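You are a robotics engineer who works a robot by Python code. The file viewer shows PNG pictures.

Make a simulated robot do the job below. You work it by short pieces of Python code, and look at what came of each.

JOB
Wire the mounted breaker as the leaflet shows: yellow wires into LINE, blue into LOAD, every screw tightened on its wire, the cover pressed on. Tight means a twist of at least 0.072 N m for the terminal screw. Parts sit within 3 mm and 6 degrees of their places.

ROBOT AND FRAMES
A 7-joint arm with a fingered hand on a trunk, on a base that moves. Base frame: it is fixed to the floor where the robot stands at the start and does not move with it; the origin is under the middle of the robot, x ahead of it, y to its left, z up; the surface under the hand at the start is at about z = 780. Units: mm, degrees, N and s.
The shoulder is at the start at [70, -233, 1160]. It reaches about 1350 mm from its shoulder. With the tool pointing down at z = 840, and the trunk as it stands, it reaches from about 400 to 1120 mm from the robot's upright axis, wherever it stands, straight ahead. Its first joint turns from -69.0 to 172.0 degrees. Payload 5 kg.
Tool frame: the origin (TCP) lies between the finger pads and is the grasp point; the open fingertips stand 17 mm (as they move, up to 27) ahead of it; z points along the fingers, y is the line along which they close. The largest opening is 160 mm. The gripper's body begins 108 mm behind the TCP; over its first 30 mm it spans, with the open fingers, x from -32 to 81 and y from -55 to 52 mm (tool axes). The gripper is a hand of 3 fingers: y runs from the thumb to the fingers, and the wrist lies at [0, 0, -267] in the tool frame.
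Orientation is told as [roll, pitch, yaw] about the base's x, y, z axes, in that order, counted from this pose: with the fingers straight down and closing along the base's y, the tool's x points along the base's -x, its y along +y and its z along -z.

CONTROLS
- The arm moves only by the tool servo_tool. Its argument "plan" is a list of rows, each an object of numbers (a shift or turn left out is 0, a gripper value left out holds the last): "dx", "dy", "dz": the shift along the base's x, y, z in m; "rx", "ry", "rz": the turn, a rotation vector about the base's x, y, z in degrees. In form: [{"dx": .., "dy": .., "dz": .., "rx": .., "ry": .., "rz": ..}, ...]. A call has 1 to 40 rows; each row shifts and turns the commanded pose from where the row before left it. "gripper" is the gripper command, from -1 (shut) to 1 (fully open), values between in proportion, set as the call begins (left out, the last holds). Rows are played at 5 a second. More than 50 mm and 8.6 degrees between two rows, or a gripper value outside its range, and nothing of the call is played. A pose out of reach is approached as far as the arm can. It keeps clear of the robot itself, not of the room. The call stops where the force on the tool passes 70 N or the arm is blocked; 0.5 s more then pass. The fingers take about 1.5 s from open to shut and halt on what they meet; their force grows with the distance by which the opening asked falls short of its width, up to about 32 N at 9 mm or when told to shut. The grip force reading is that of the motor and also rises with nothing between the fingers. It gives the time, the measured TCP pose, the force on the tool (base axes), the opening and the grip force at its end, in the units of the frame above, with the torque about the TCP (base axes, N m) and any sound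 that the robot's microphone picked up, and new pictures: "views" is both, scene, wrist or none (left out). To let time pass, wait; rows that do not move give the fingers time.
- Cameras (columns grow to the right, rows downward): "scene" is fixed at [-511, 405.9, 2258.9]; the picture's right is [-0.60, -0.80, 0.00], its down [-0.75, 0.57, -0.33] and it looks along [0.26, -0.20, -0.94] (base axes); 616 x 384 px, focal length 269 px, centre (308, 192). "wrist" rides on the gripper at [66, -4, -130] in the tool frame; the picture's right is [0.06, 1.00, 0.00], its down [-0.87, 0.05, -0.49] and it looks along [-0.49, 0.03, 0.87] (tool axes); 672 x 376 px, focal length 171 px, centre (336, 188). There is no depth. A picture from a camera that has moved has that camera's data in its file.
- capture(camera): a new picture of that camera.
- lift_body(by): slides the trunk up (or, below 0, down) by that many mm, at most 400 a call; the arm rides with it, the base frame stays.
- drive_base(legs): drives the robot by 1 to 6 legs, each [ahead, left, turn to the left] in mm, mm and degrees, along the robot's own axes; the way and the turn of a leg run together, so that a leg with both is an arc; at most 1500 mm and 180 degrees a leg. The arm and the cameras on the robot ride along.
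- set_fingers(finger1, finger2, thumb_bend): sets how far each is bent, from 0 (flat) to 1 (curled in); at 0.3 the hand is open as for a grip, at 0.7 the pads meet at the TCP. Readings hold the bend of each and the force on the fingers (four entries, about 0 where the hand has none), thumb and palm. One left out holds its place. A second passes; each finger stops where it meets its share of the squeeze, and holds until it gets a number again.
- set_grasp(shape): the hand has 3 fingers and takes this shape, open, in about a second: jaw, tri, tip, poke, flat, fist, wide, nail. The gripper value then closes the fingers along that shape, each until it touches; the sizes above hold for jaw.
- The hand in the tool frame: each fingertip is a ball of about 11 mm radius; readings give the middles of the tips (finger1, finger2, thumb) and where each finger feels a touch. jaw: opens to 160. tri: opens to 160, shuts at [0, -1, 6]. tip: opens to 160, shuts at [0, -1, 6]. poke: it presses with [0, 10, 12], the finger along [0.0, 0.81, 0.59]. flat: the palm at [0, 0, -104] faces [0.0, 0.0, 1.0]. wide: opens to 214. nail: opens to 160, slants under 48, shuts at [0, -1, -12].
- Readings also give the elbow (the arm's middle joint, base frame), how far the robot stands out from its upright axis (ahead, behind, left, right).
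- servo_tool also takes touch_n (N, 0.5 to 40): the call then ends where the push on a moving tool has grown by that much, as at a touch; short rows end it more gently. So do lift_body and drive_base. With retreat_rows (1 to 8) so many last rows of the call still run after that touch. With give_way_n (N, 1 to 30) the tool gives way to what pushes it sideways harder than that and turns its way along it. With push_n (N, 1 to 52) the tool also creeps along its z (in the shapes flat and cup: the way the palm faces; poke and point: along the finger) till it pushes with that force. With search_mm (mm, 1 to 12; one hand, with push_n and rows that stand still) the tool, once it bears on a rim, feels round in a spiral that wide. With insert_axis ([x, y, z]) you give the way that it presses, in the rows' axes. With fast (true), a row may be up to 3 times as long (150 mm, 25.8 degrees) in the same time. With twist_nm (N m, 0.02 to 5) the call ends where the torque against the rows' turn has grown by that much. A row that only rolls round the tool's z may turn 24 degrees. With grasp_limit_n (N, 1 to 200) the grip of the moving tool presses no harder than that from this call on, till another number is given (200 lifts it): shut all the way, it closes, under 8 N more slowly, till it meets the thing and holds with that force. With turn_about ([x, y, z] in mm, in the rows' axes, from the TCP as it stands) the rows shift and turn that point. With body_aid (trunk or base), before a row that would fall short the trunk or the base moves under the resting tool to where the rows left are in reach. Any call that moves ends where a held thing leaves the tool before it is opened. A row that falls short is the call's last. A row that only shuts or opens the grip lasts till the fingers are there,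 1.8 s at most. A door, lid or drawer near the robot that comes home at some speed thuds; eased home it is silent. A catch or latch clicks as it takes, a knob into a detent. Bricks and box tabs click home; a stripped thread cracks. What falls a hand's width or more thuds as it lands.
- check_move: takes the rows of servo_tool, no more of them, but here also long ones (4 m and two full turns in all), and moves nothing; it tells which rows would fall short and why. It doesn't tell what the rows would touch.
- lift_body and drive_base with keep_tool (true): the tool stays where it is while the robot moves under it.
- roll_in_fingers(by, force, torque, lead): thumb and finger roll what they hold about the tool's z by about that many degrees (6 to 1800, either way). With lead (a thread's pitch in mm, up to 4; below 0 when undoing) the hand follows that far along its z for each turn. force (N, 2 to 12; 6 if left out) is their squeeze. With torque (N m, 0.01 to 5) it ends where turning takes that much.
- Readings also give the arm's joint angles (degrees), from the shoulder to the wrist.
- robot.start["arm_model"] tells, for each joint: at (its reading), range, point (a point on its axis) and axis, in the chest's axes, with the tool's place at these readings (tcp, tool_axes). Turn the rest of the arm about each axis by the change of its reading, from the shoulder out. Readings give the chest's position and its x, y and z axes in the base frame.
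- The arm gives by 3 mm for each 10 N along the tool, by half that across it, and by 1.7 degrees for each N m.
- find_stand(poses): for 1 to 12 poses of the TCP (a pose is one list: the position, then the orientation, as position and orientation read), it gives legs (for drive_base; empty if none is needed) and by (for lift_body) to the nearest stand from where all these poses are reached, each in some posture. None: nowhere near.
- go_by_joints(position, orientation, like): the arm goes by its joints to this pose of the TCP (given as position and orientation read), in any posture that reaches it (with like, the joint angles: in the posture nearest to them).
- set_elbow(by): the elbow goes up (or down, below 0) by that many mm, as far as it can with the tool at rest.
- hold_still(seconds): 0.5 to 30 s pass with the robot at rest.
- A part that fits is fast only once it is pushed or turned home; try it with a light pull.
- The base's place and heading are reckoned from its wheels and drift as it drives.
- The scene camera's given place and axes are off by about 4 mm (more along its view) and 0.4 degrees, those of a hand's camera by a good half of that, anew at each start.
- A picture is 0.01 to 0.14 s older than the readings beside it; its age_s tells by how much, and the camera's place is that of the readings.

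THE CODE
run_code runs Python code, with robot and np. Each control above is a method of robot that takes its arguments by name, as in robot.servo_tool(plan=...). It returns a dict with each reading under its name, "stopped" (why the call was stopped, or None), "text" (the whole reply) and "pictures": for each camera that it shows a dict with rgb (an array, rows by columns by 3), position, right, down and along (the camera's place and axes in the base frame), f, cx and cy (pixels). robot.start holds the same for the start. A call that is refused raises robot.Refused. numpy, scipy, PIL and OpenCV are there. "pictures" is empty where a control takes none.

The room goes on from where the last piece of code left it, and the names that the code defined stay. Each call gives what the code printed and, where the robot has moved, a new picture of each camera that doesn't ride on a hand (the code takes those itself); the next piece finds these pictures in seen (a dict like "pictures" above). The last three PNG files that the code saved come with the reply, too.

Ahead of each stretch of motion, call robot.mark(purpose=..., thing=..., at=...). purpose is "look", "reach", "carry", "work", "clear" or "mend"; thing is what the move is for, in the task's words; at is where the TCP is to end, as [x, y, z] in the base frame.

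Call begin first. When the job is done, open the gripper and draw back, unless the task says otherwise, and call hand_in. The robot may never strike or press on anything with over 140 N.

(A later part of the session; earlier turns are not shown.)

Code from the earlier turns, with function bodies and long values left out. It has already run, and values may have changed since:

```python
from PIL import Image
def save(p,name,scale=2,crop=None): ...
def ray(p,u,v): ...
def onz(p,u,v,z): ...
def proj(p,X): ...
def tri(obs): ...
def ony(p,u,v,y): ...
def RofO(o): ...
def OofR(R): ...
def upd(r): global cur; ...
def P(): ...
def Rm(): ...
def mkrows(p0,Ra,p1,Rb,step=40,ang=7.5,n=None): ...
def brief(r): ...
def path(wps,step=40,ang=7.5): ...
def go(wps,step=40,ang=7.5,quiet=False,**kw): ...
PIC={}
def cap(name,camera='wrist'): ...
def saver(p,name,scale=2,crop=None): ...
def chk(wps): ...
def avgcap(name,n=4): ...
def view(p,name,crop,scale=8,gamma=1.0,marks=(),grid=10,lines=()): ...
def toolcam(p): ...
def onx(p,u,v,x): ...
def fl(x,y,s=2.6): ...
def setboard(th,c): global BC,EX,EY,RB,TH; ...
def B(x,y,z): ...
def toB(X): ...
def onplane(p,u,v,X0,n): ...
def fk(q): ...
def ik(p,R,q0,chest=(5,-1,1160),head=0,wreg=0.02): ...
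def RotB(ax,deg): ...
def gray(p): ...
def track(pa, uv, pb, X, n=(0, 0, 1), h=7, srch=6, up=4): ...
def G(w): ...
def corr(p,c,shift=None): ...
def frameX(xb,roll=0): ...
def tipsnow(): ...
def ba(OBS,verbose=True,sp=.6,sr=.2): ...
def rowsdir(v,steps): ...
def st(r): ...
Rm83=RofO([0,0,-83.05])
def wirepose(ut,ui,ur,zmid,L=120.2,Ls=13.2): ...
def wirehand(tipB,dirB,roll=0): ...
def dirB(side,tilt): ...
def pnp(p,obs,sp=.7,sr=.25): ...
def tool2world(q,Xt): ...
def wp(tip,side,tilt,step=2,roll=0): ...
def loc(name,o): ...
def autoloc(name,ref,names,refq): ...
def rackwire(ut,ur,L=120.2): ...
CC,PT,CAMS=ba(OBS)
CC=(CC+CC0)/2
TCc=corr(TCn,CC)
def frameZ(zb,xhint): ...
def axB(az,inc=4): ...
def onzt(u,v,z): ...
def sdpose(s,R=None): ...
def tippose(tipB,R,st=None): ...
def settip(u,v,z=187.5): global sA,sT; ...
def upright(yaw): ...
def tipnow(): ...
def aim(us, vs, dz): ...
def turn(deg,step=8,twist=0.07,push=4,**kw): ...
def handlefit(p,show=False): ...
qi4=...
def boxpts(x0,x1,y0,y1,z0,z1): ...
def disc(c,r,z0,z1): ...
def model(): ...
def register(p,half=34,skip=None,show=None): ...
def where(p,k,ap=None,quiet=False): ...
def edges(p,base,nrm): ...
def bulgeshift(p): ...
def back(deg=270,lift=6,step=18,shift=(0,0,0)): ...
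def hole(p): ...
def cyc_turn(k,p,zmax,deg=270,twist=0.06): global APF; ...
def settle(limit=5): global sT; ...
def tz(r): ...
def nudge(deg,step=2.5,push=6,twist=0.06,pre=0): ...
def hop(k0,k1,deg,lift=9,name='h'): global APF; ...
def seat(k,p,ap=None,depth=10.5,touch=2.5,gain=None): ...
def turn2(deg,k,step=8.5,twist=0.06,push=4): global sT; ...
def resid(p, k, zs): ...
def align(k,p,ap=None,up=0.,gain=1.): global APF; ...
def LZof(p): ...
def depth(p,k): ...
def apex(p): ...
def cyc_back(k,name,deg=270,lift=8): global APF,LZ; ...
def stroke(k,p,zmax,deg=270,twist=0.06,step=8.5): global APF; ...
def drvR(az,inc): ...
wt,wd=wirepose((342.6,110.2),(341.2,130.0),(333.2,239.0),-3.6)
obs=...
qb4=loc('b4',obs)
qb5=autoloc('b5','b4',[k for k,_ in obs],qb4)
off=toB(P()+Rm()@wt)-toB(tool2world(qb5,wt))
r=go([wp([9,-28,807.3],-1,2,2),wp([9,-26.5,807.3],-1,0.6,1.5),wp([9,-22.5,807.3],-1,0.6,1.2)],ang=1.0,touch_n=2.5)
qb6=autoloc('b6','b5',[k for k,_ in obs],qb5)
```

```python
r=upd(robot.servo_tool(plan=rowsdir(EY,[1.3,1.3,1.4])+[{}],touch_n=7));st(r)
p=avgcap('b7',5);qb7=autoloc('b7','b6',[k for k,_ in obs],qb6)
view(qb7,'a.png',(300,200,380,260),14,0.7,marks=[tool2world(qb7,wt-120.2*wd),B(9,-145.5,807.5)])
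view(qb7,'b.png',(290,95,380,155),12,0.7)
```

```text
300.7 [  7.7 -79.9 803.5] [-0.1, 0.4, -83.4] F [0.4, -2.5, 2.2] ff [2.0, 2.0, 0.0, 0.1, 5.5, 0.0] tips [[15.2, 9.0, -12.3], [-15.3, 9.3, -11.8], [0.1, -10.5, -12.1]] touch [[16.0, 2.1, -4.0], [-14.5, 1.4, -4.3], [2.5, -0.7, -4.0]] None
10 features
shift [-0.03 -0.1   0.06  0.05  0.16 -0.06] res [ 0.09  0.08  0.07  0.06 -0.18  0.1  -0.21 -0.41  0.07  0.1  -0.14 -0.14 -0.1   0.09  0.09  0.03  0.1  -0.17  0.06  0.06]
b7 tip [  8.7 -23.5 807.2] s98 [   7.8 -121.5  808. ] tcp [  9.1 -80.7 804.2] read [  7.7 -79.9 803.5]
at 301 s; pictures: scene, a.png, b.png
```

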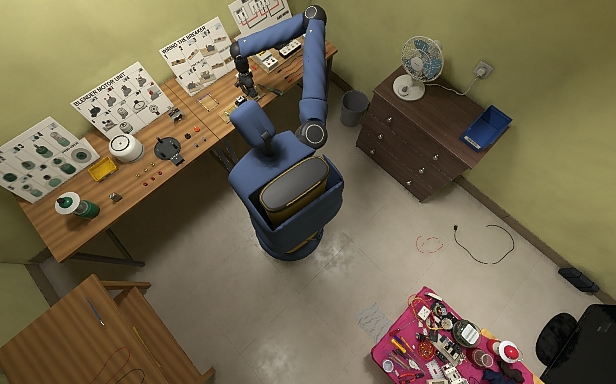

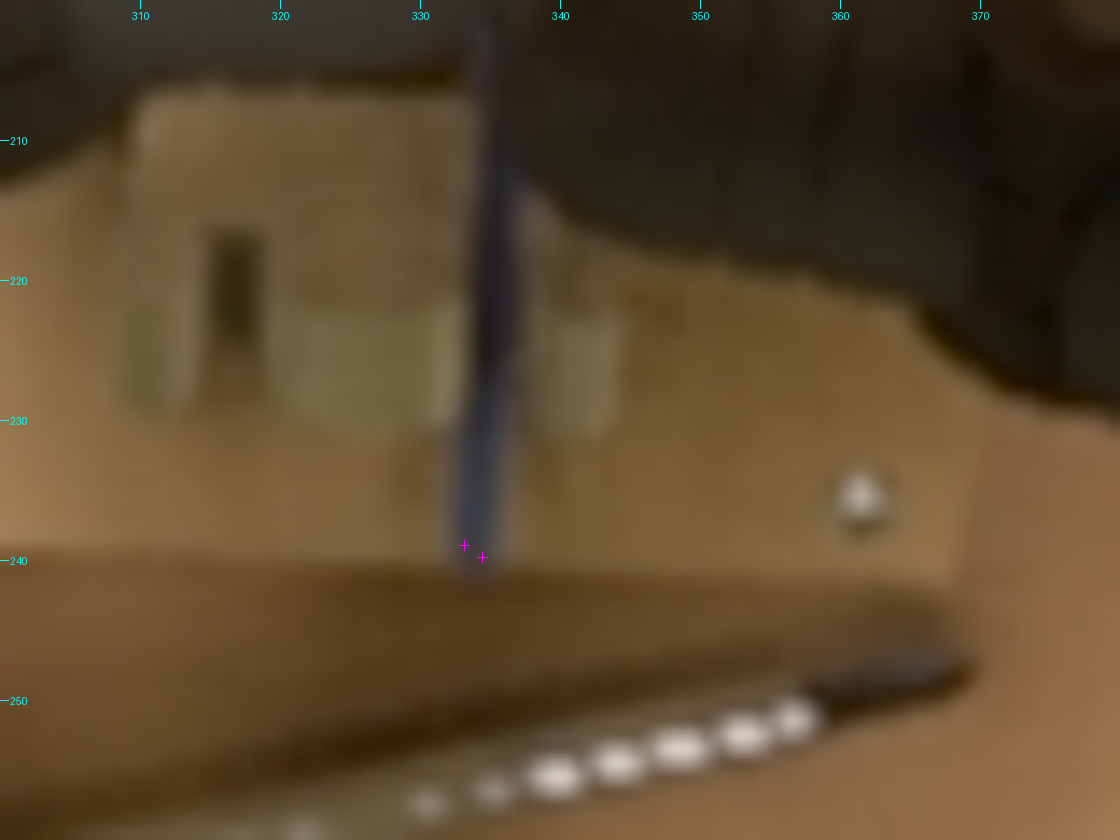

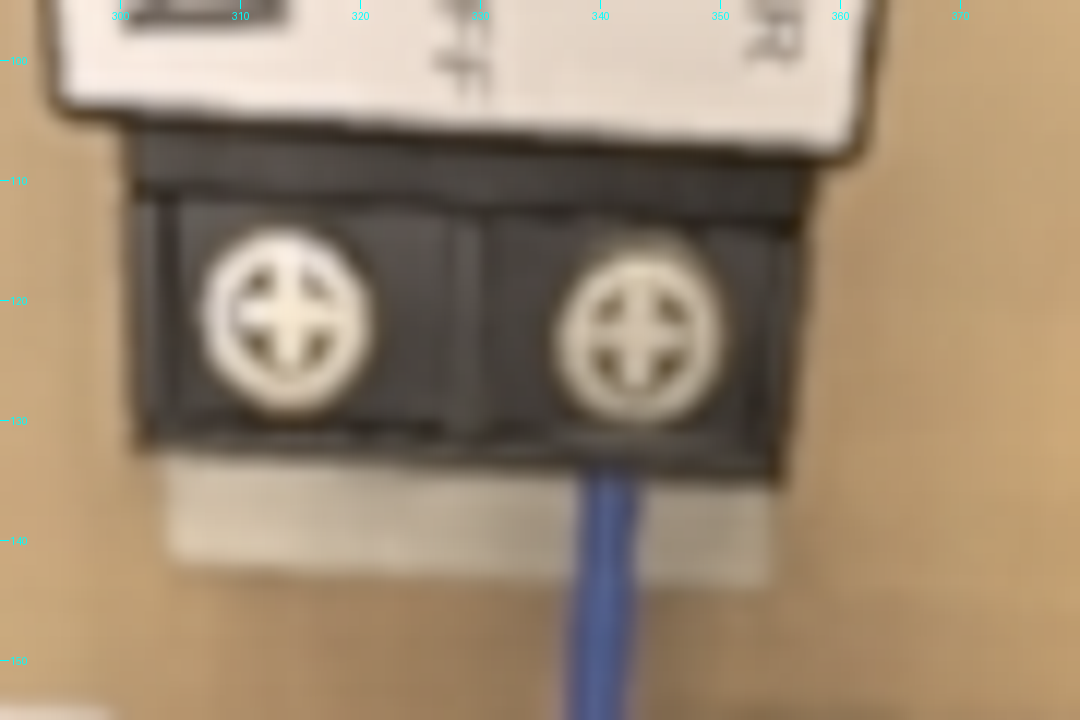

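```python
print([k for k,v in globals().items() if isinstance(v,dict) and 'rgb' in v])
ims=[]
for k in ['i4','i5','j4','b6','b7']:
    a=np.asarray(PIC[k]['rgb']).astype(float)[95:260,290:380];a=(255*(a/255)**0.7).astype('uint8')
    im=Image.fromarray(a).resize((90*4,165*4),Image.BICUBIC);ims.append(np.asarray(im));print(k,toB(PIC[k]['tcp']),OofR(PIC[k]['R']))
Image.fromarray(np.hstack(ims)).save('a.png')
```

```text
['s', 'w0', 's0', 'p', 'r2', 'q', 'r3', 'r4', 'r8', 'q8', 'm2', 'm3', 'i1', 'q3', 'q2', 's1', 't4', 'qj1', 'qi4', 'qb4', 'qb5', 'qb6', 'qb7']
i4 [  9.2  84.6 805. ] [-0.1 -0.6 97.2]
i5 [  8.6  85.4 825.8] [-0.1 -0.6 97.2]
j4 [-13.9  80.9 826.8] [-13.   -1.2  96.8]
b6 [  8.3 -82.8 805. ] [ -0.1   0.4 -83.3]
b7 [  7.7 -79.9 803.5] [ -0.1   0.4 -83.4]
at 301 s; pictures: a.png
```

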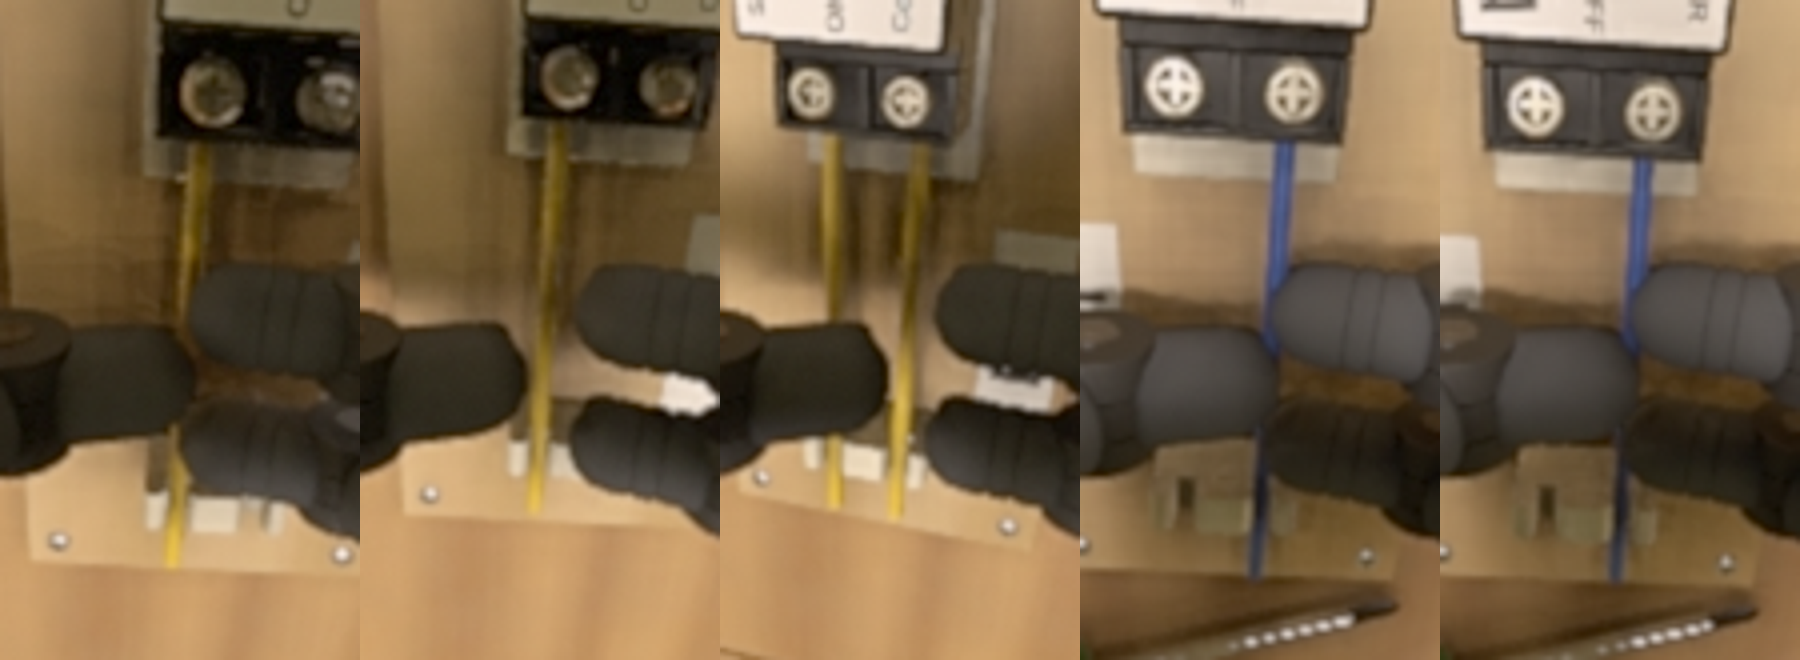

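```python
def prof(p,u0,u1,v0,v1,f):
    a=np.asarray(p['rgb'],float)[v0:v1,u0:u1];return np.arange(v0,v1)+.5,f(a).mean(1)
def cross(v,y):
    m=(y[:2].mean()+y[-2:].mean())/2;i=np.where((y[:-1]-m)*(y[1:]-m)<=0)[0][0];return v[i]+(m-y[i])/(y[i+1]-y[i])
vi=cross(*prof(PIC['i4'],332,335,232,243,lambda a:a[...,2]/a.sum(-1)));vb=cross(*prof(PIC['b7'],332,335,235,247,lambda a:a[...,2]/a.sum(-1)));vb6=cross(*prof(PIC['b6'],332,335,234,246,lambda a:a[...,2]/a.sum(-1)));vb3=cross(*prof(PIC['b4'],332,335,233,245,lambda a:a[...,2]/a.sum(-1)))
print(vi,vb,vb6,vb3)
print(toB(onz(qi4,333.3,vi,807.7)),toB(onz(qb7,333.7,vb,807.7)),toB(onz(qb6,333.7,vb6,807.7)))
view(qi4,'a.png',(300,210,380,250),12,0.7,marks=[PT['bsFL'],PT['bsNL'],B(9,165,790),B(9,145.5,807.7),B(0,116.6,813.5),B(0,127,813.5)])
view(qb7,'b.png',(300,210,380,250),12,0.6,marks=[PT['bsFR'],PT['bsNR'],B(9,-165,790),B(9,-145.5,807.7),B(0,-116.6,813.5),B(0,-127,813.5)])
```

```text
236.30063023218003 240.67489973328793 239.98481527697044 238.8026403578966
[  8.  145.7 807.7] [   8.3 -146.6  807.7] [   8.6 -148.7  807.7]
at 301 s; pictures: a.png, b.png
```

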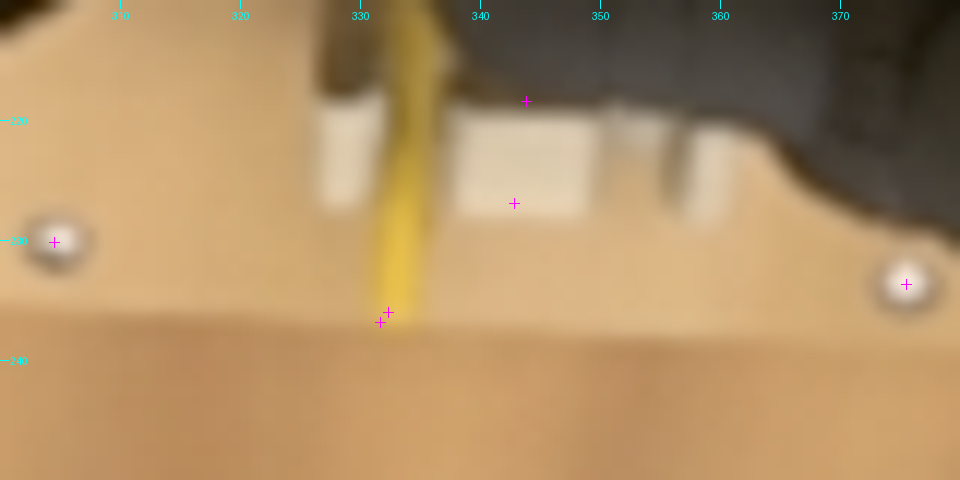

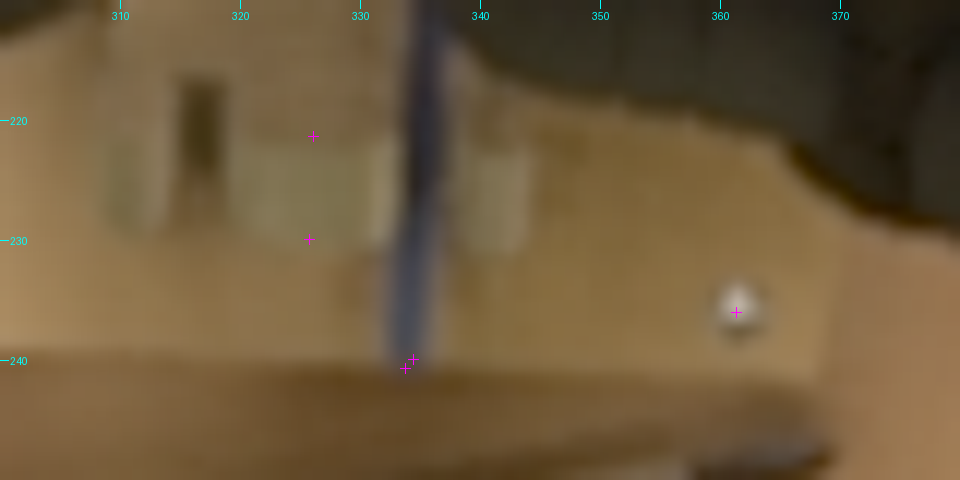

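```python
r=upd(robot.servo_tool(plan=rowsdir(EY+np.array([0,0,.25]),[1.4,1.4])+[{}],touch_n=7));st(r)
p=avgcap('b8',5);qb8=autoloc('b8','b7',[k for k,_ in obs],qb7)
vb=cross(*prof(PIC['b8'],332,335,236,248,lambda a:a[...,2]/a.sum(-1)));print(vb,toB(onz(qb8,333.7,vb,807.7)))
view(qb8,'b.png',(300,210,380,250),12,0.6,marks=[PT['bsFR'],PT['bsNR'],B(9,-165,790),B(9,-145.5,807.7)])
```

```text
301.5 [  8.6 -77.3 804.4] [-0.1, 0.4, -83.4] F [0.8, -1.3, -0.3] ff [2.1, 2.2, 0.0, 0.0, 5.6, 0.1] tips [[15.2, 9.0, -12.3], [-15.3, 9.3, -11.8], [0.1, -10.5, -12.1]] touch [[15.6, 2.0, -3.3], [-12.4, 2.1, -3.8], [1.3, -1.5, -4.2]] None
10 features
shift [-0.57 -0.36 -0.16 -0.05  0.05 -0.03] res [-0.08 -0.03 -0.01 -0.03  0.17 -0.39 -0.24  0.11  0.11  0.16  0.09 -0.09  0.05  0.11 -0.   -0.16 -0.16  0.03 -0.03  0.27]
b8 tip [  8.6 -20.8 807.1] s98 [   7.8 -118.7  808. ] tcp [  9.  -77.9 804.1] read [  8.6 -77.3 804.4]
242.60610663019557 [   8.4 -146.6  807.7]
at 302 s; pictures: scene, b.png
```

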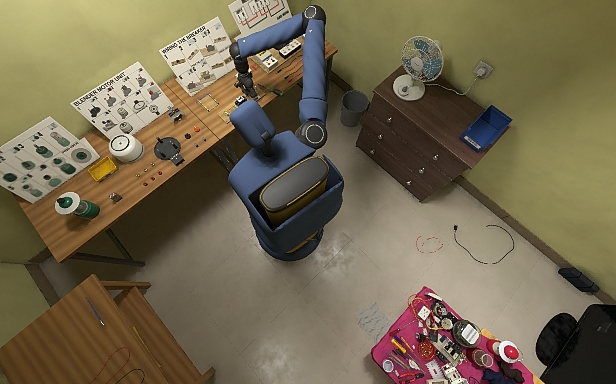

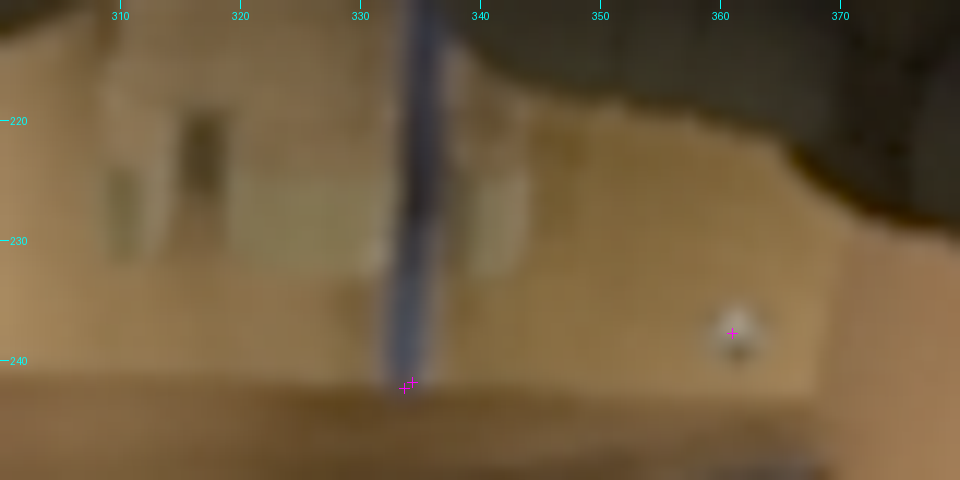

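```python
robot.mark(purpose='clear',thing='first blue wire',at=[float(x) for x in P()+[0,0,22]])
r=upd(robot.servo_tool(plan=[{}],gripper=G(8),grasp_limit_n=200));st(r)
r=upd(robot.servo_tool(plan=rowsdir([0,0,1],[8,14])));
p=avgcap('b9',4);qb9=autoloc('b9','b8',[k for k,_ in obs],qb8);view(qb9,'a.png',(280,80,390,260),6,0.7,marks=[B(9,-146.6,807.7)])
robot.mark(purpose='reach',thing='second blue wire',at=[float(x) for x in B(205.5,159.5,792.6)])
Wd=[(B(20,-80,880),Rm83),(B(190,140,880),Rm83),(B(205.5,159.5,850),Rm83),(B(205.5,159.5,812),Rm83,15)]
chk(Wd)
```

```text
302.6 [  8.6 -76.9 804.5] [-0.1, 0.4, -83.3] F [0.34, -0.42, 0.22] ff [0.0, 0.0, 0.1, 0.0, 0.0, 0.0] tips [[14.9, 13.5, -11.7], [-14.2, 14.0, -11.0], [0.3, -14.6, -12.4]] touch None None
10 features
shift [-0.73 -0.03 -0.66 -0.06  0.18  0.  ] res [-0.   -0.08 -0.16  0.19 -0.25  0.16  0.13 -0.05 -0.07 -0.08  0.15  0.15  0.59 -0.11 -0.41 -0.08  0.16 -0.06 -0.17 -0.02]
b9 tip [  7.5 -19.8 829.6] s98 [   6.8 -117.8  830.3] tcp [  8.  -76.9 826.4] read [  7.9 -75.5 826. ]
every row is in reach
fingertips at the last pose, as now bent (base frame): [[823.0, 246.0, 825.0], [827.0, 217.0, 824.0], [795.0, 228.0, 826.0]]
at 303 s; pictures: scene, a.png
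```

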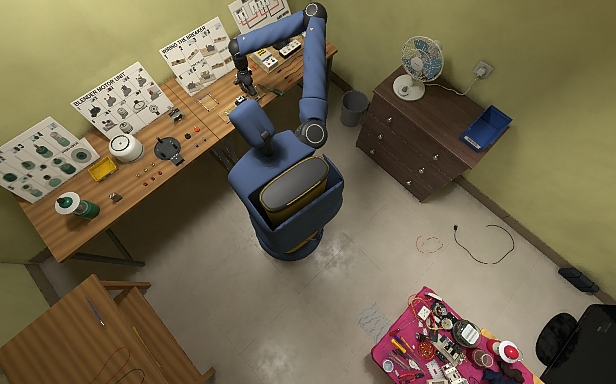

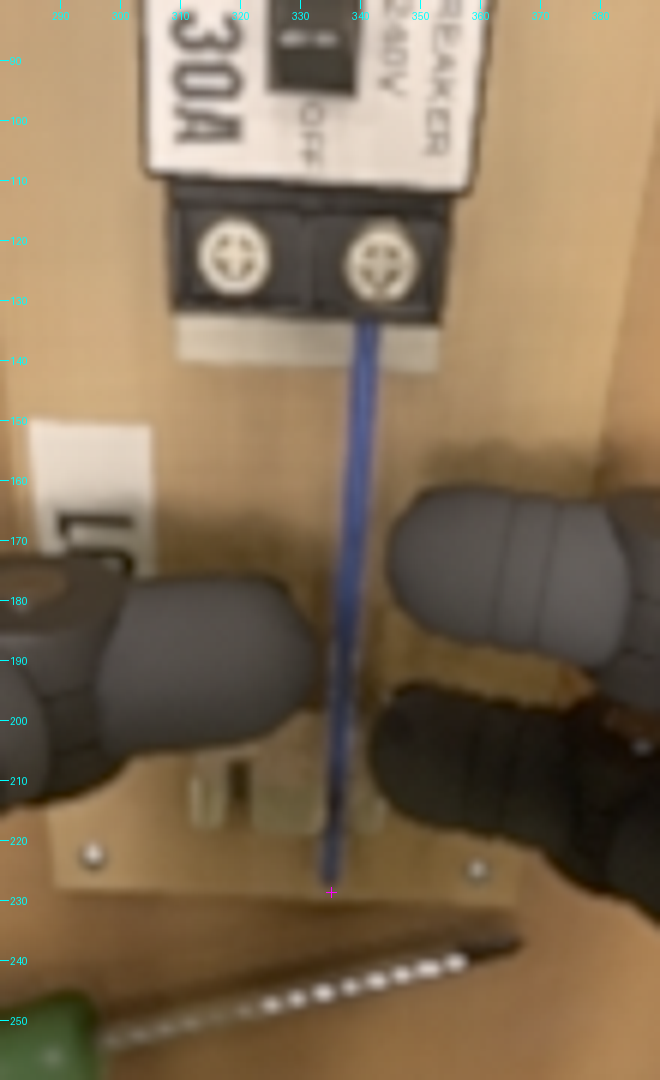

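```python
Rn13=frameX(np.array([0,1.,0]),-13);print(RB.T@Rn13[:,2],OofR(Rn13))
for nm,f in (('b1','a.png'),('d4','b.png')):
    q=corr(PIC[nm],CC)
    L=[(B(270,y,780),B(270+h*np.tan(np.radians(20)),y,780+h)) for y in(-200,0,160) for h in (150,)]+[(B(270,-250,780),B(270,250,780))]
    view(q,f,(0,0,672,376),2,0.7,grid=50,lines=L)
```

```text
[ 0.2 -0.  -1. ] [ 13.   0. -83.]
at 303 s; pictures: a.png, b.png
```

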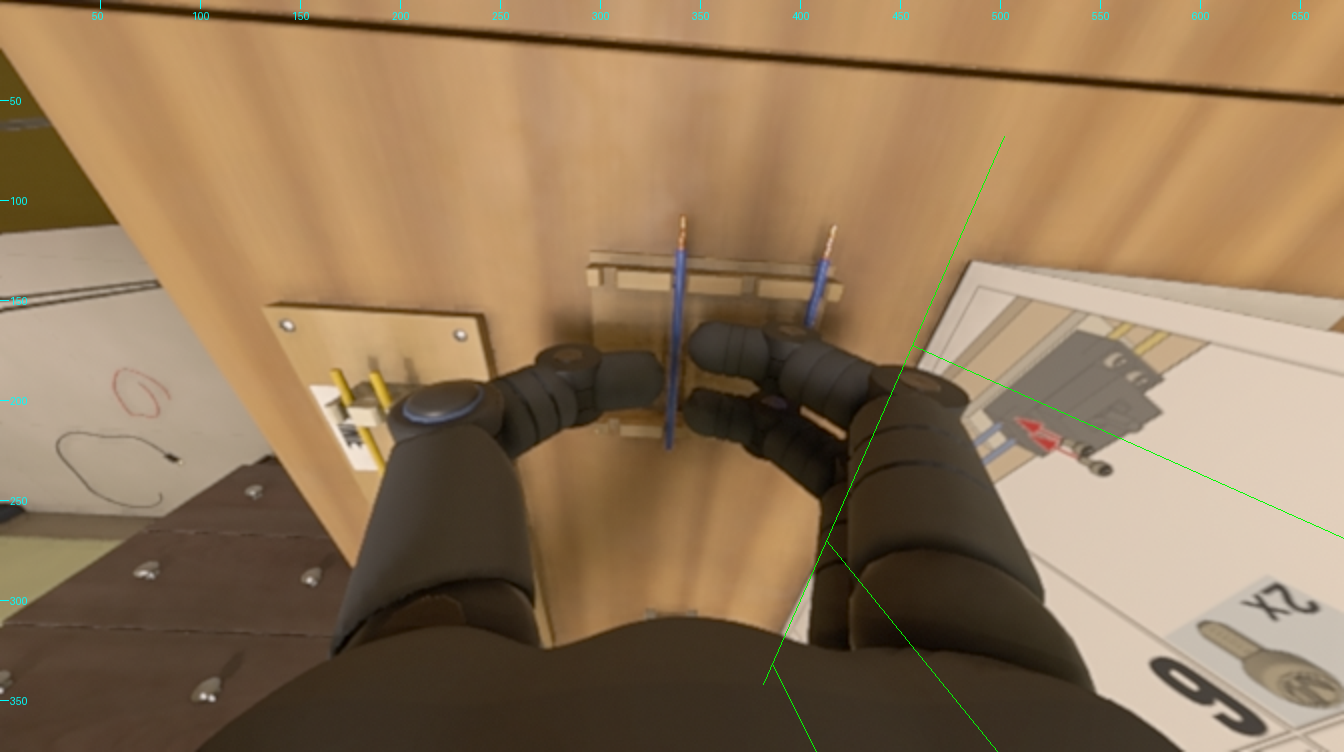

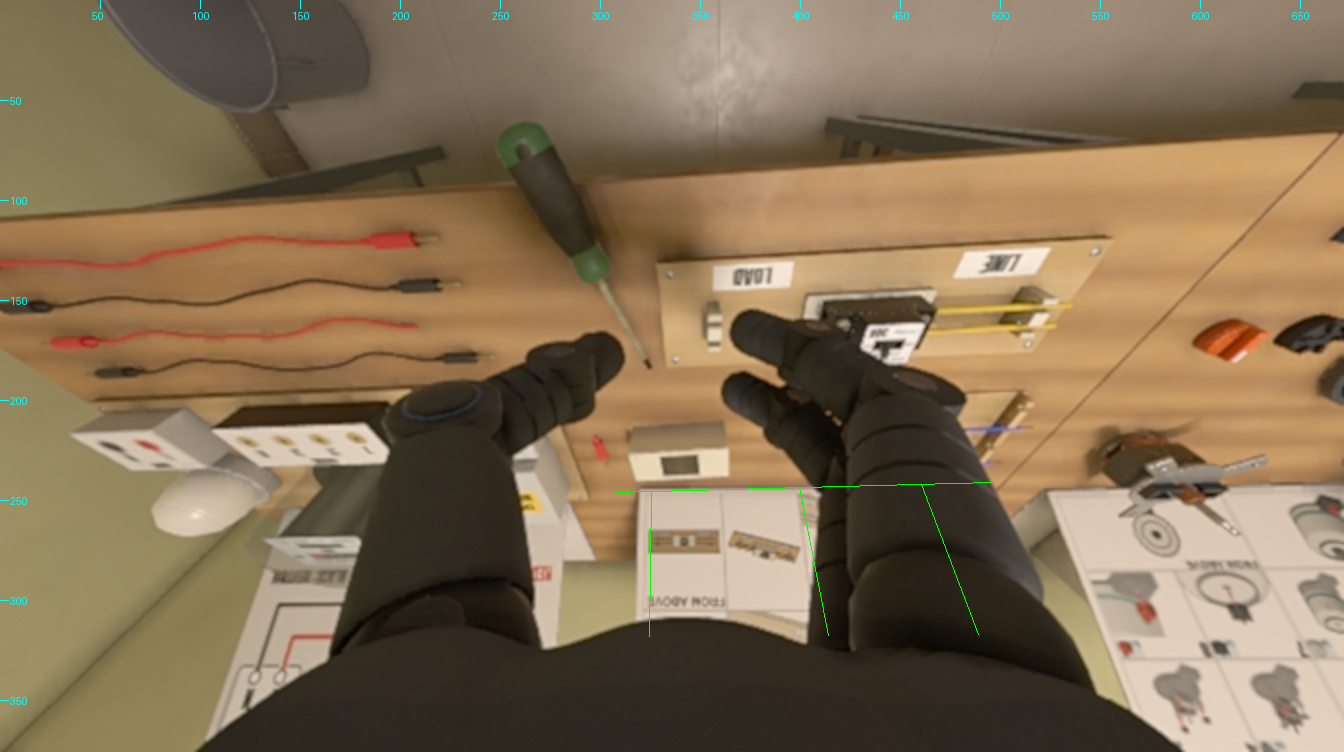

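```python
q=corr(PIC['b1'],CC);F=toB(onz(q,485.5,131,780));o,dr=ray(q,670,169.5);ob=toB(o);db=RB.T@dr;t=(F[1]-ob[1])/db[1];E=ob+t*db;print(F,E,np.degrees(np.arctan2(E[0]-F[0],E[2]-780)))
# knuckle of finger 1 in the tool frame, if it lies at x=+15+8
for uv in [(484,200),(522,296),(547,345)]:
    o,dr=ray(TCc,*uv);t=(15-o[0])/dr[0];print(o+t*dr)
```

```text
[280.1 202.9 780. ] [303.7 202.9 866.9] 15.215661499994592
[ 15.   89.2 -42.2]
[  15.    56.  -100.7]
[  15.    50.6 -112.8]
at 303 s; pictures: none, as the robot has not moved
```

```python
Rk=frameX(np.array([0,1.,0]),-16)
Xw=B(204.8,159.5,796.6);Pg=Xw-Rk@np.array([0,-1.2,-3.5])
Wd=[(B(20,-80,880),Rm83),(Pg-Rk[:,2]*85-EY*25,Rk),(Pg-Rk[:,2]*50,Rk),(Pg-Rk[:,2]*20,Rk,15)]
chk(Wd+[(Pg,Rk)])
r=go(Wd,ang=6,gripper=G(8));st(r)
p=avgcap('e1',4);view(p,'b.png',(290,90,390,260),6,0.8);view(p,'a.png',(0,0,672,376),2,0.7,grid=50)
```

```text
every row is in reach
fingertips at the last pose, as now bent (base frame): [[821.0, 246.0, 810.0], [825.0, 216.0, 809.0], [794.0, 228.0, 803.0]]
t 306.3 pos [807.4, 229.1, 813.9] ori [15.8, -0.1, -83.2] F [-0.2, -0.6, 0.1] T [0.02, 0.01, 0.0] w 7.0 gf 0.2 stop None
306.3 [201.6 158.6 813.9] [15.8, -0.1, -83.2] F [-0.2, -0.6, 0.1] ff [0.0, 0.1, 0.0, 0.0, 0.0, 0.1] tips [[14.9, 13.5, -11.7], [-14.2, 14.0, -11.0], [-0.2, -16.1, -13.3]] touch None None
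at 306 s; pictures: scene, b.png, a.png
```

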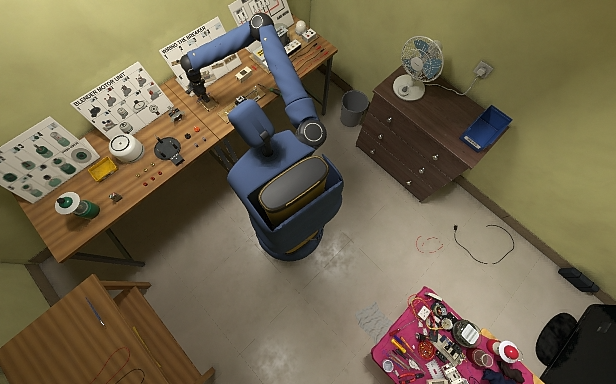

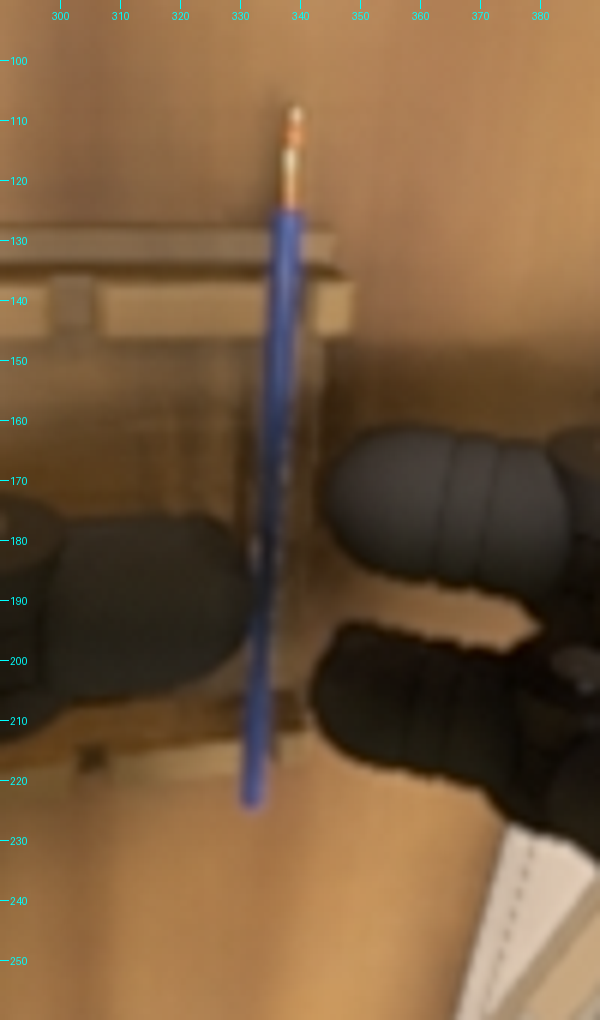

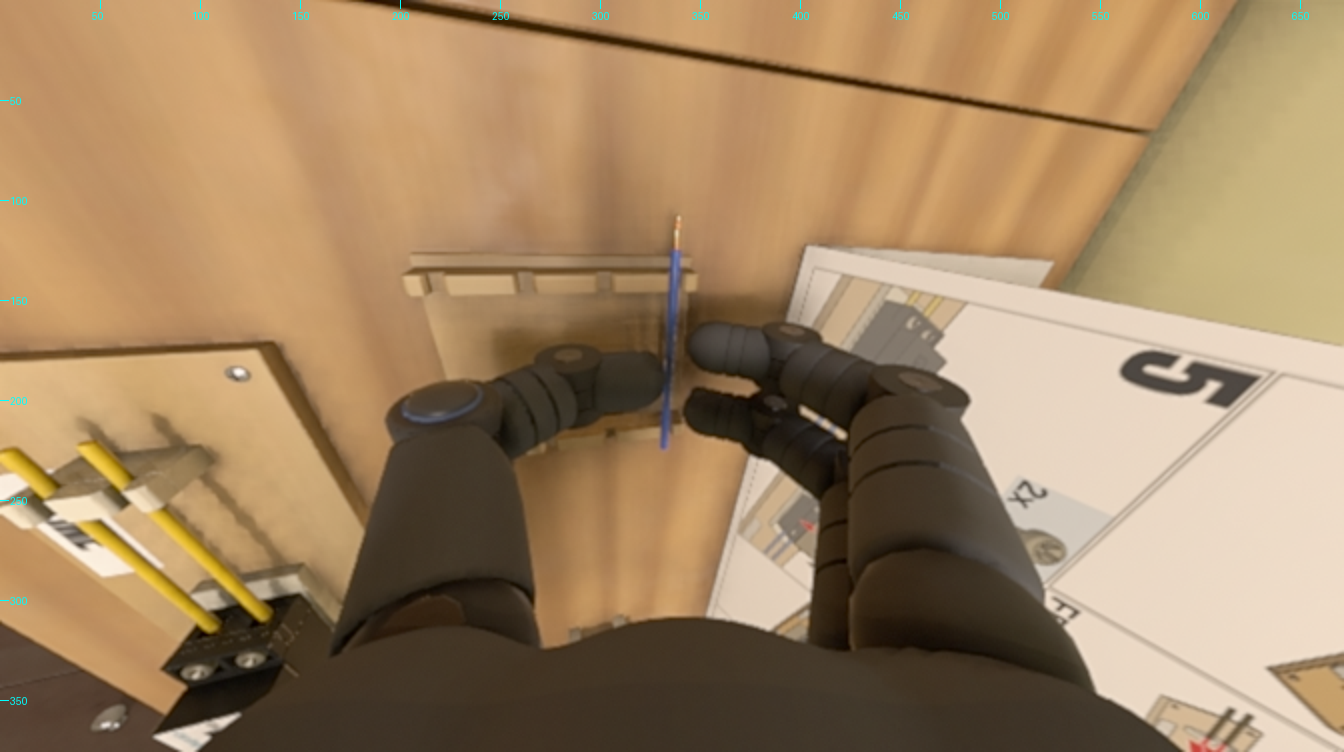

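```python
a,b=rackwire((339.3,107.2),(331.8,224.8));print(a,b,proj(TCc,a+(b-a)*13.2/120.2))
print(toB(P()+Rm()@a),toB(P()+Rm()@b))
m=a+(b-a)*a[0]/(a[0]-b[0]);print('mid',m)
d1=Rm()@np.array([a[0]-56.6,m[1]+1.2,0]);d2=Rm()@np.array([0,0,m[2]+3.5]);print(d1,d2)
assert 13<m[2]<20
rows=rowsdir(d1+d2*.2,[1])+rowsdir(d2,[.3,.25,.15,.1])+[{}]
r=upd(robot.servo_tool(plan=rows,touch_n=4));st(r)
p=avgcap('e2',3);view(p,'a.png',(290,90,390,260),5,0.8)
if r['stopped'] is None:
    r=upd(robot.servo_tool(plan=[{}],gripper=-1,grasp_limit_n=5));st(r);print(r['grip_width'],r['gripper_force'])
    robot.mark(purpose='carry',thing='second blue wire',at=[float(x) for x in B(-9,-81,804)])
    r=upd(robot.servo_tool(plan=rowsdir([0,0,1],[5,8])));st(r)
    p=avgcap('e3',4);view(p,'b.png',(290,90,390,260),6,0.8)
```

```text
[57.6 -2.9 16.2] [-62.6  -2.7  16.5] [338.2 124.9]
[203.4 216.2 797.4] [203.3  96.  797.4]
mid [ 0.  -2.8 16.3]
[-1.7  0.8 -0.4] [  5.4   0.6 -19.1]
307.8 [206.5 160.1 794.1] [15.8, 0.0, -83.2] F [-0.5, 0.4, 0.3] ff [0.0, 0.0, 0.1, 0.1, 0.0, 0.1] tips [[14.9, 13.5, -11.7], [-14.2, 14.0, -11.0], [-0.2, -16.1, -13.3]] touch None None
308.6 [206.7 160.3 794.2] [15.8, 0.0, -83.2] F [0.34, 0.35, 0.07] ff [2.3, 1.8, 0.0, 0.0, 2.1, 0.0] tips [[15.1, 10.0, -12.2], [-14.3, 9.3, -12.1], [0.2, -11.3, -14.4]] touch [[12.0, 1.3, -4.0], [-19.1, 2.0, -2.2], [-5.9, -2.4, -3.0]] None
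0.0 4.9
309.6 [205.  159.1 807.7] [15.7, 0.0, -83.1] F [-0.3, 0.4, -0.7] ff [2.2, 2.2, 0.0, 0.0, 4.3, 0.0] tips [[15.1, 10.0, -12.2], [-14.8, 7.2, -12.8], [0.0, -10.5, -13.1]] touch [[13.0, 0.5, -3.3], [-15.9, 0.4, -3.1], [-2.2, -2.1, -3.0]] None
at 310 s; pictures: scene, a.png, b.png
```

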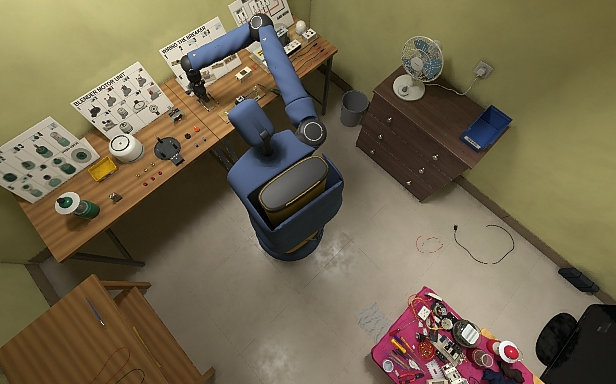

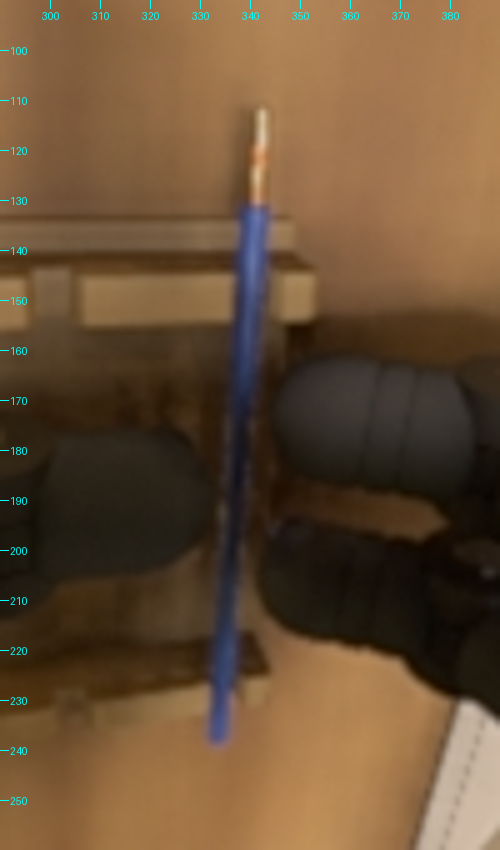

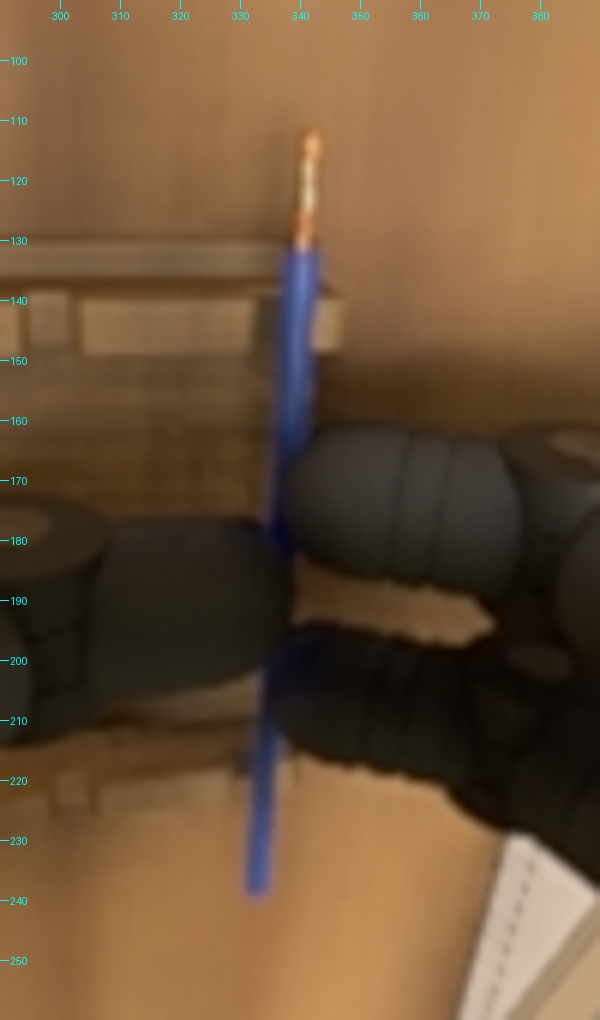

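```python
wt,wd=wirepose((341.9,111.2),(340.5,131.6),(332.6,239.4),-3.3);print(wt,wd)
off=np.zeros(3);RL=-16
Wc=[(P()-Rm()[:,2]*25,None,15),(B(160,120,878),None),wp([15,-35,882],-1,3,40,RL),wp([-13,-48,845],-1,10,25,RL),wp([-10,-46,820],-1,10,15,RL),wp([-9,-44,807.6],-1,10,8,RL)]
chk(Wc+[wp([-9,-23,807.3],-1,0.6,2,RL)])
r=go(Wc,ang=6);st(r);print(r['joint angles'])
p=avgcap('e4',6);names=[k for k,_ in obs];qe4=autoloc('e4','b4',names,qb4)
view(qe4,'a.png',(270,50,400,150),9,0.7,marks=[PT[k] for k in names]+[tool2world(qe4,wt)])
view(qe4,'b.png',(280,90,390,260),5,0.7,marks=[tool2world(qe4,wt-120.2*wd)])
```

```text
tip [56.5 -1.4 -2.8] rear [-63.8  -1.5  -4.2] res [ 0.1 -0.4 -1.3]
[56.5 -1.4 -2.8] [1. 0. 0.]
every row is in reach
fingertips at the last pose, as now bent (base frame): [[633.0, -16.0, 818.0], [636.0, -46.0, 818.0], [617.0, -34.0, 814.0]]
t 313.3 pos [630.7, -51.6, 814.7] ori [16.1, -9.5, -82.7] F [0.9, 0.3, 1.0] T [-0.01, -0.02, 0.04] w 0.0 gf 5.2 stop None
313.3 [ -7.8 -98.7 814.7] [16.1, -9.5, -82.7] F [0.9, 0.3, 1.0] ff [2.0, 2.4, 0.0, 0.1, 4.4, 0.0] tips [[15.1, 7.9, -11.8], [-14.8, 7.2, -12.8], [0.0, -10.5, -13.1]] touch [[12.3, 1.3, -3.4], [-13.5, 1.2, -2.8], [-0.7, -2.2, -1.7]] None
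[117.5, 41.3, -126.9, 123.5, -67.5, -11.3, 158.7]
5 features
shift [-0.28 -0.92  0.02 -0.    0.38 -0.21] res [-1.02 -0.36 -0.09 -0.22 -0.06  0.02  7.44  3.5  -0.07  0.02]
e4 tip [ -8.  -44.6 807.3] s98 [  -8.  -141.1  824.6] tcp [  -5.7 -100.7  814.3] read [ -7.8 -98.7 814.7]
at 313 s; pictures: scene, a.png, b.png
```

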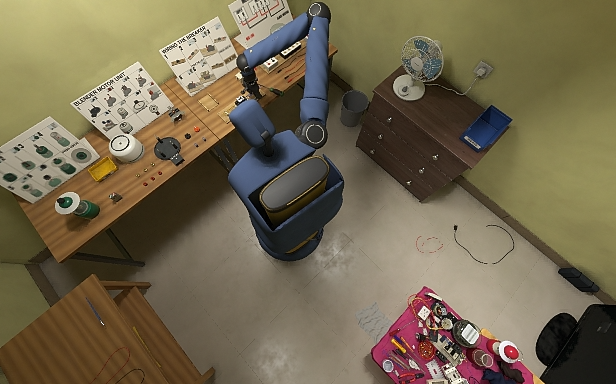

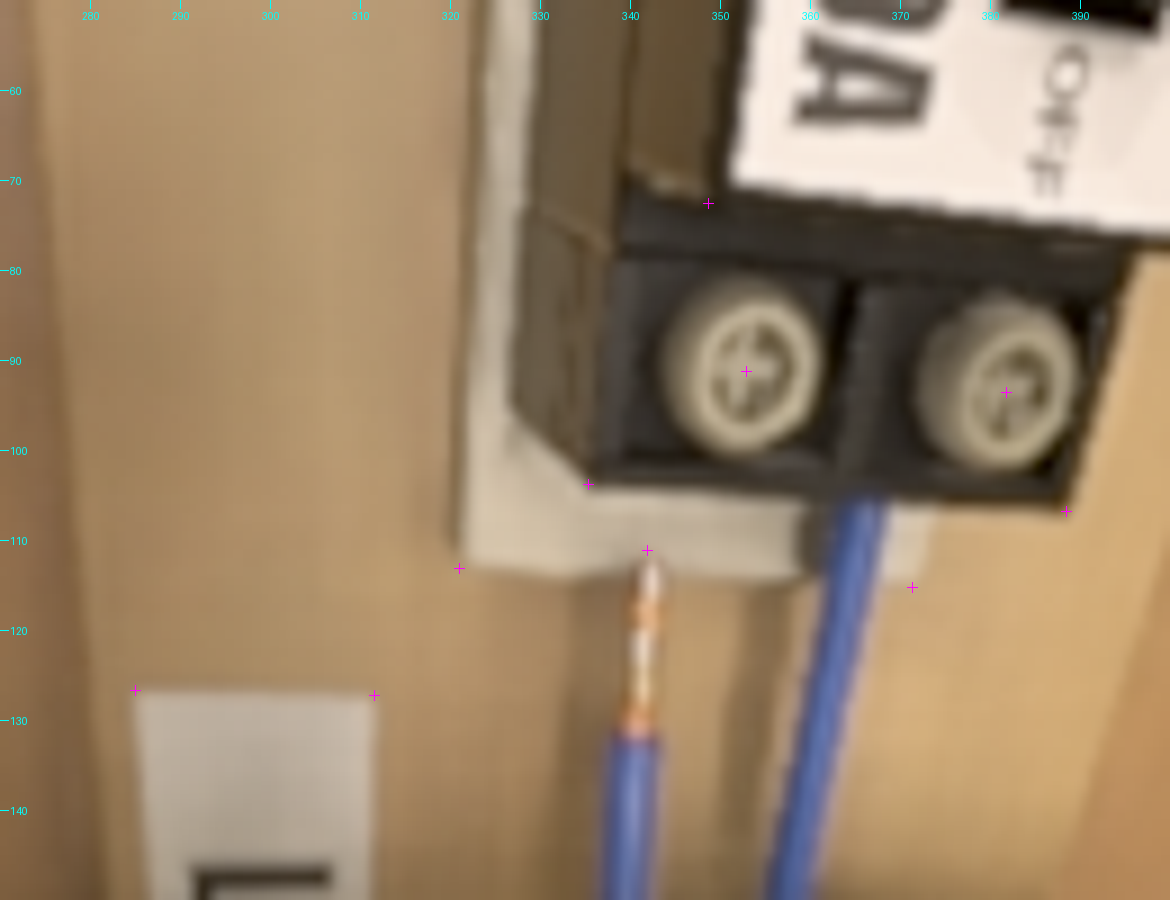

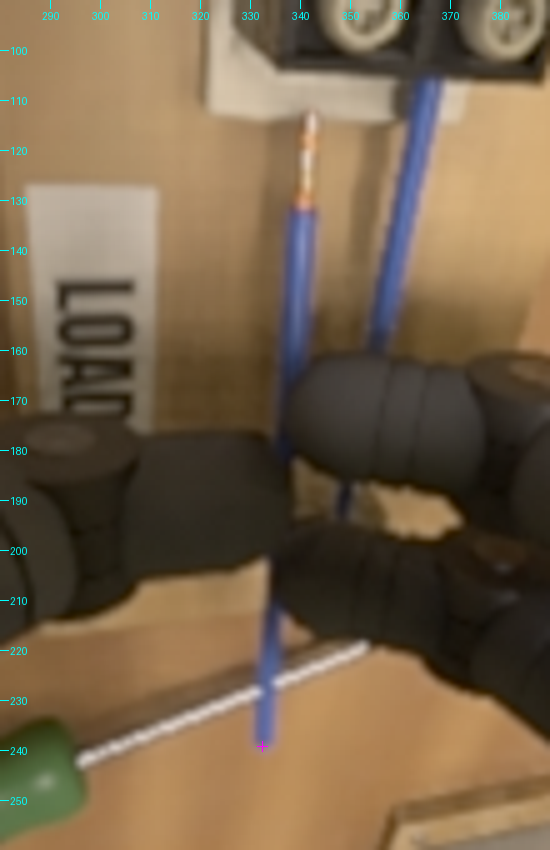

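```python
obs2=[('scrRn',(353.9,91.4)),('scrRf',(382.5,93.6)),('baseNR',(321.6,112.8)),('baseFR',(372,114.7)),('labR1',(311.8,127.5)),('labR3',(285,126.7)),('shNR',(335.4,103.7)),('shFR',(388.7,106.8))]
qe4=loc('e4',obs2);names2=[k for k,_ in obs2]
off=toB(P()+Rm()@wt)-toB(tool2world(qe4,wt));print(off)
robot.mark(purpose='work',thing='second blue wire into LOAD',at=[float(x) for x in wp([-9,-25,807.3],-1,0.6,2,RL)[0]])
r=go([wp([-9,-41.5,807.3],-1,9.5,2,RL),wp([-9,-36,807.3],-1,8,2,RL),wp([-9,-30,807.3],-1,3.5,2,RL)],ang=1.5,touch_n=2.5);st(r)
p=avgcap('e5',5);qe5=autoloc('e5','e4',names2,qe4)
view(qe5,'a.png',(270,80,400,260),6,0.7,marks=[PT[k] for k in names2]+[tool2world(qe5,wt),tool2world(qe5,wt-120.2*wd)])
```

```text
shift [-0.81 -0.76 -0.4  -0.16  0.21 -0.19] res [-0.42 -0.13 -0.08 -0.02 -0.27  0.25 -0.31  0.39  0.01 -0.33  0.17 -0.1   0.44  0.08  0.23 -0.  ]
e4 tip [ -8.1 -44.7 807.1] s98 [  -8.2 -141.1  824.7] tcp [  -5.9 -100.8  814.3] read [ -7.8 -98.7 814.7]
[-2.1  2.2  0.6]
t 315.5 pos [631.2, -38.9, 808.6] ori [15.9, -2.5, -83.0] F [-0.5, 0.8, -0.6] T [0.01, -0.04, -0.04] w 0.0 gf 5.6 stop None
315.5 [ -5.8 -86.1 808.6] [15.9, -2.5, -83.0] F [-0.5, 0.8, -0.6] ff [2.7, 2.7, 0.0, 0.0, 5.5, 0.0] tips [[15.1, 7.9, -11.8], [-14.8, 7.2, -12.8], [-0.2, -11.6, -13.1]] touch [[15.5, 0.8, -4.3], [-17.7, 1.0, -4.4], [-0.6, -2.3, -3.1]] None
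8 features
shift [-0.05 -0.25  0.29 -0.19  0.1  -0.07] res [-0.04 -0.16 -0.02 -0.14 -0.06 -0.27 -0.05  0.27 -0.32  0.27 -0.04 -0.01  1.2   0.37 -0.03 -0.08]
e5 tip [ -8.1 -30.1 808.4] s98 [  -8.5 -128.   814.3] tcp [ -6.  -86.7 808.8] read [ -5.8 -86.1 808.6]
at 316 s; pictures: scene, a.png
```

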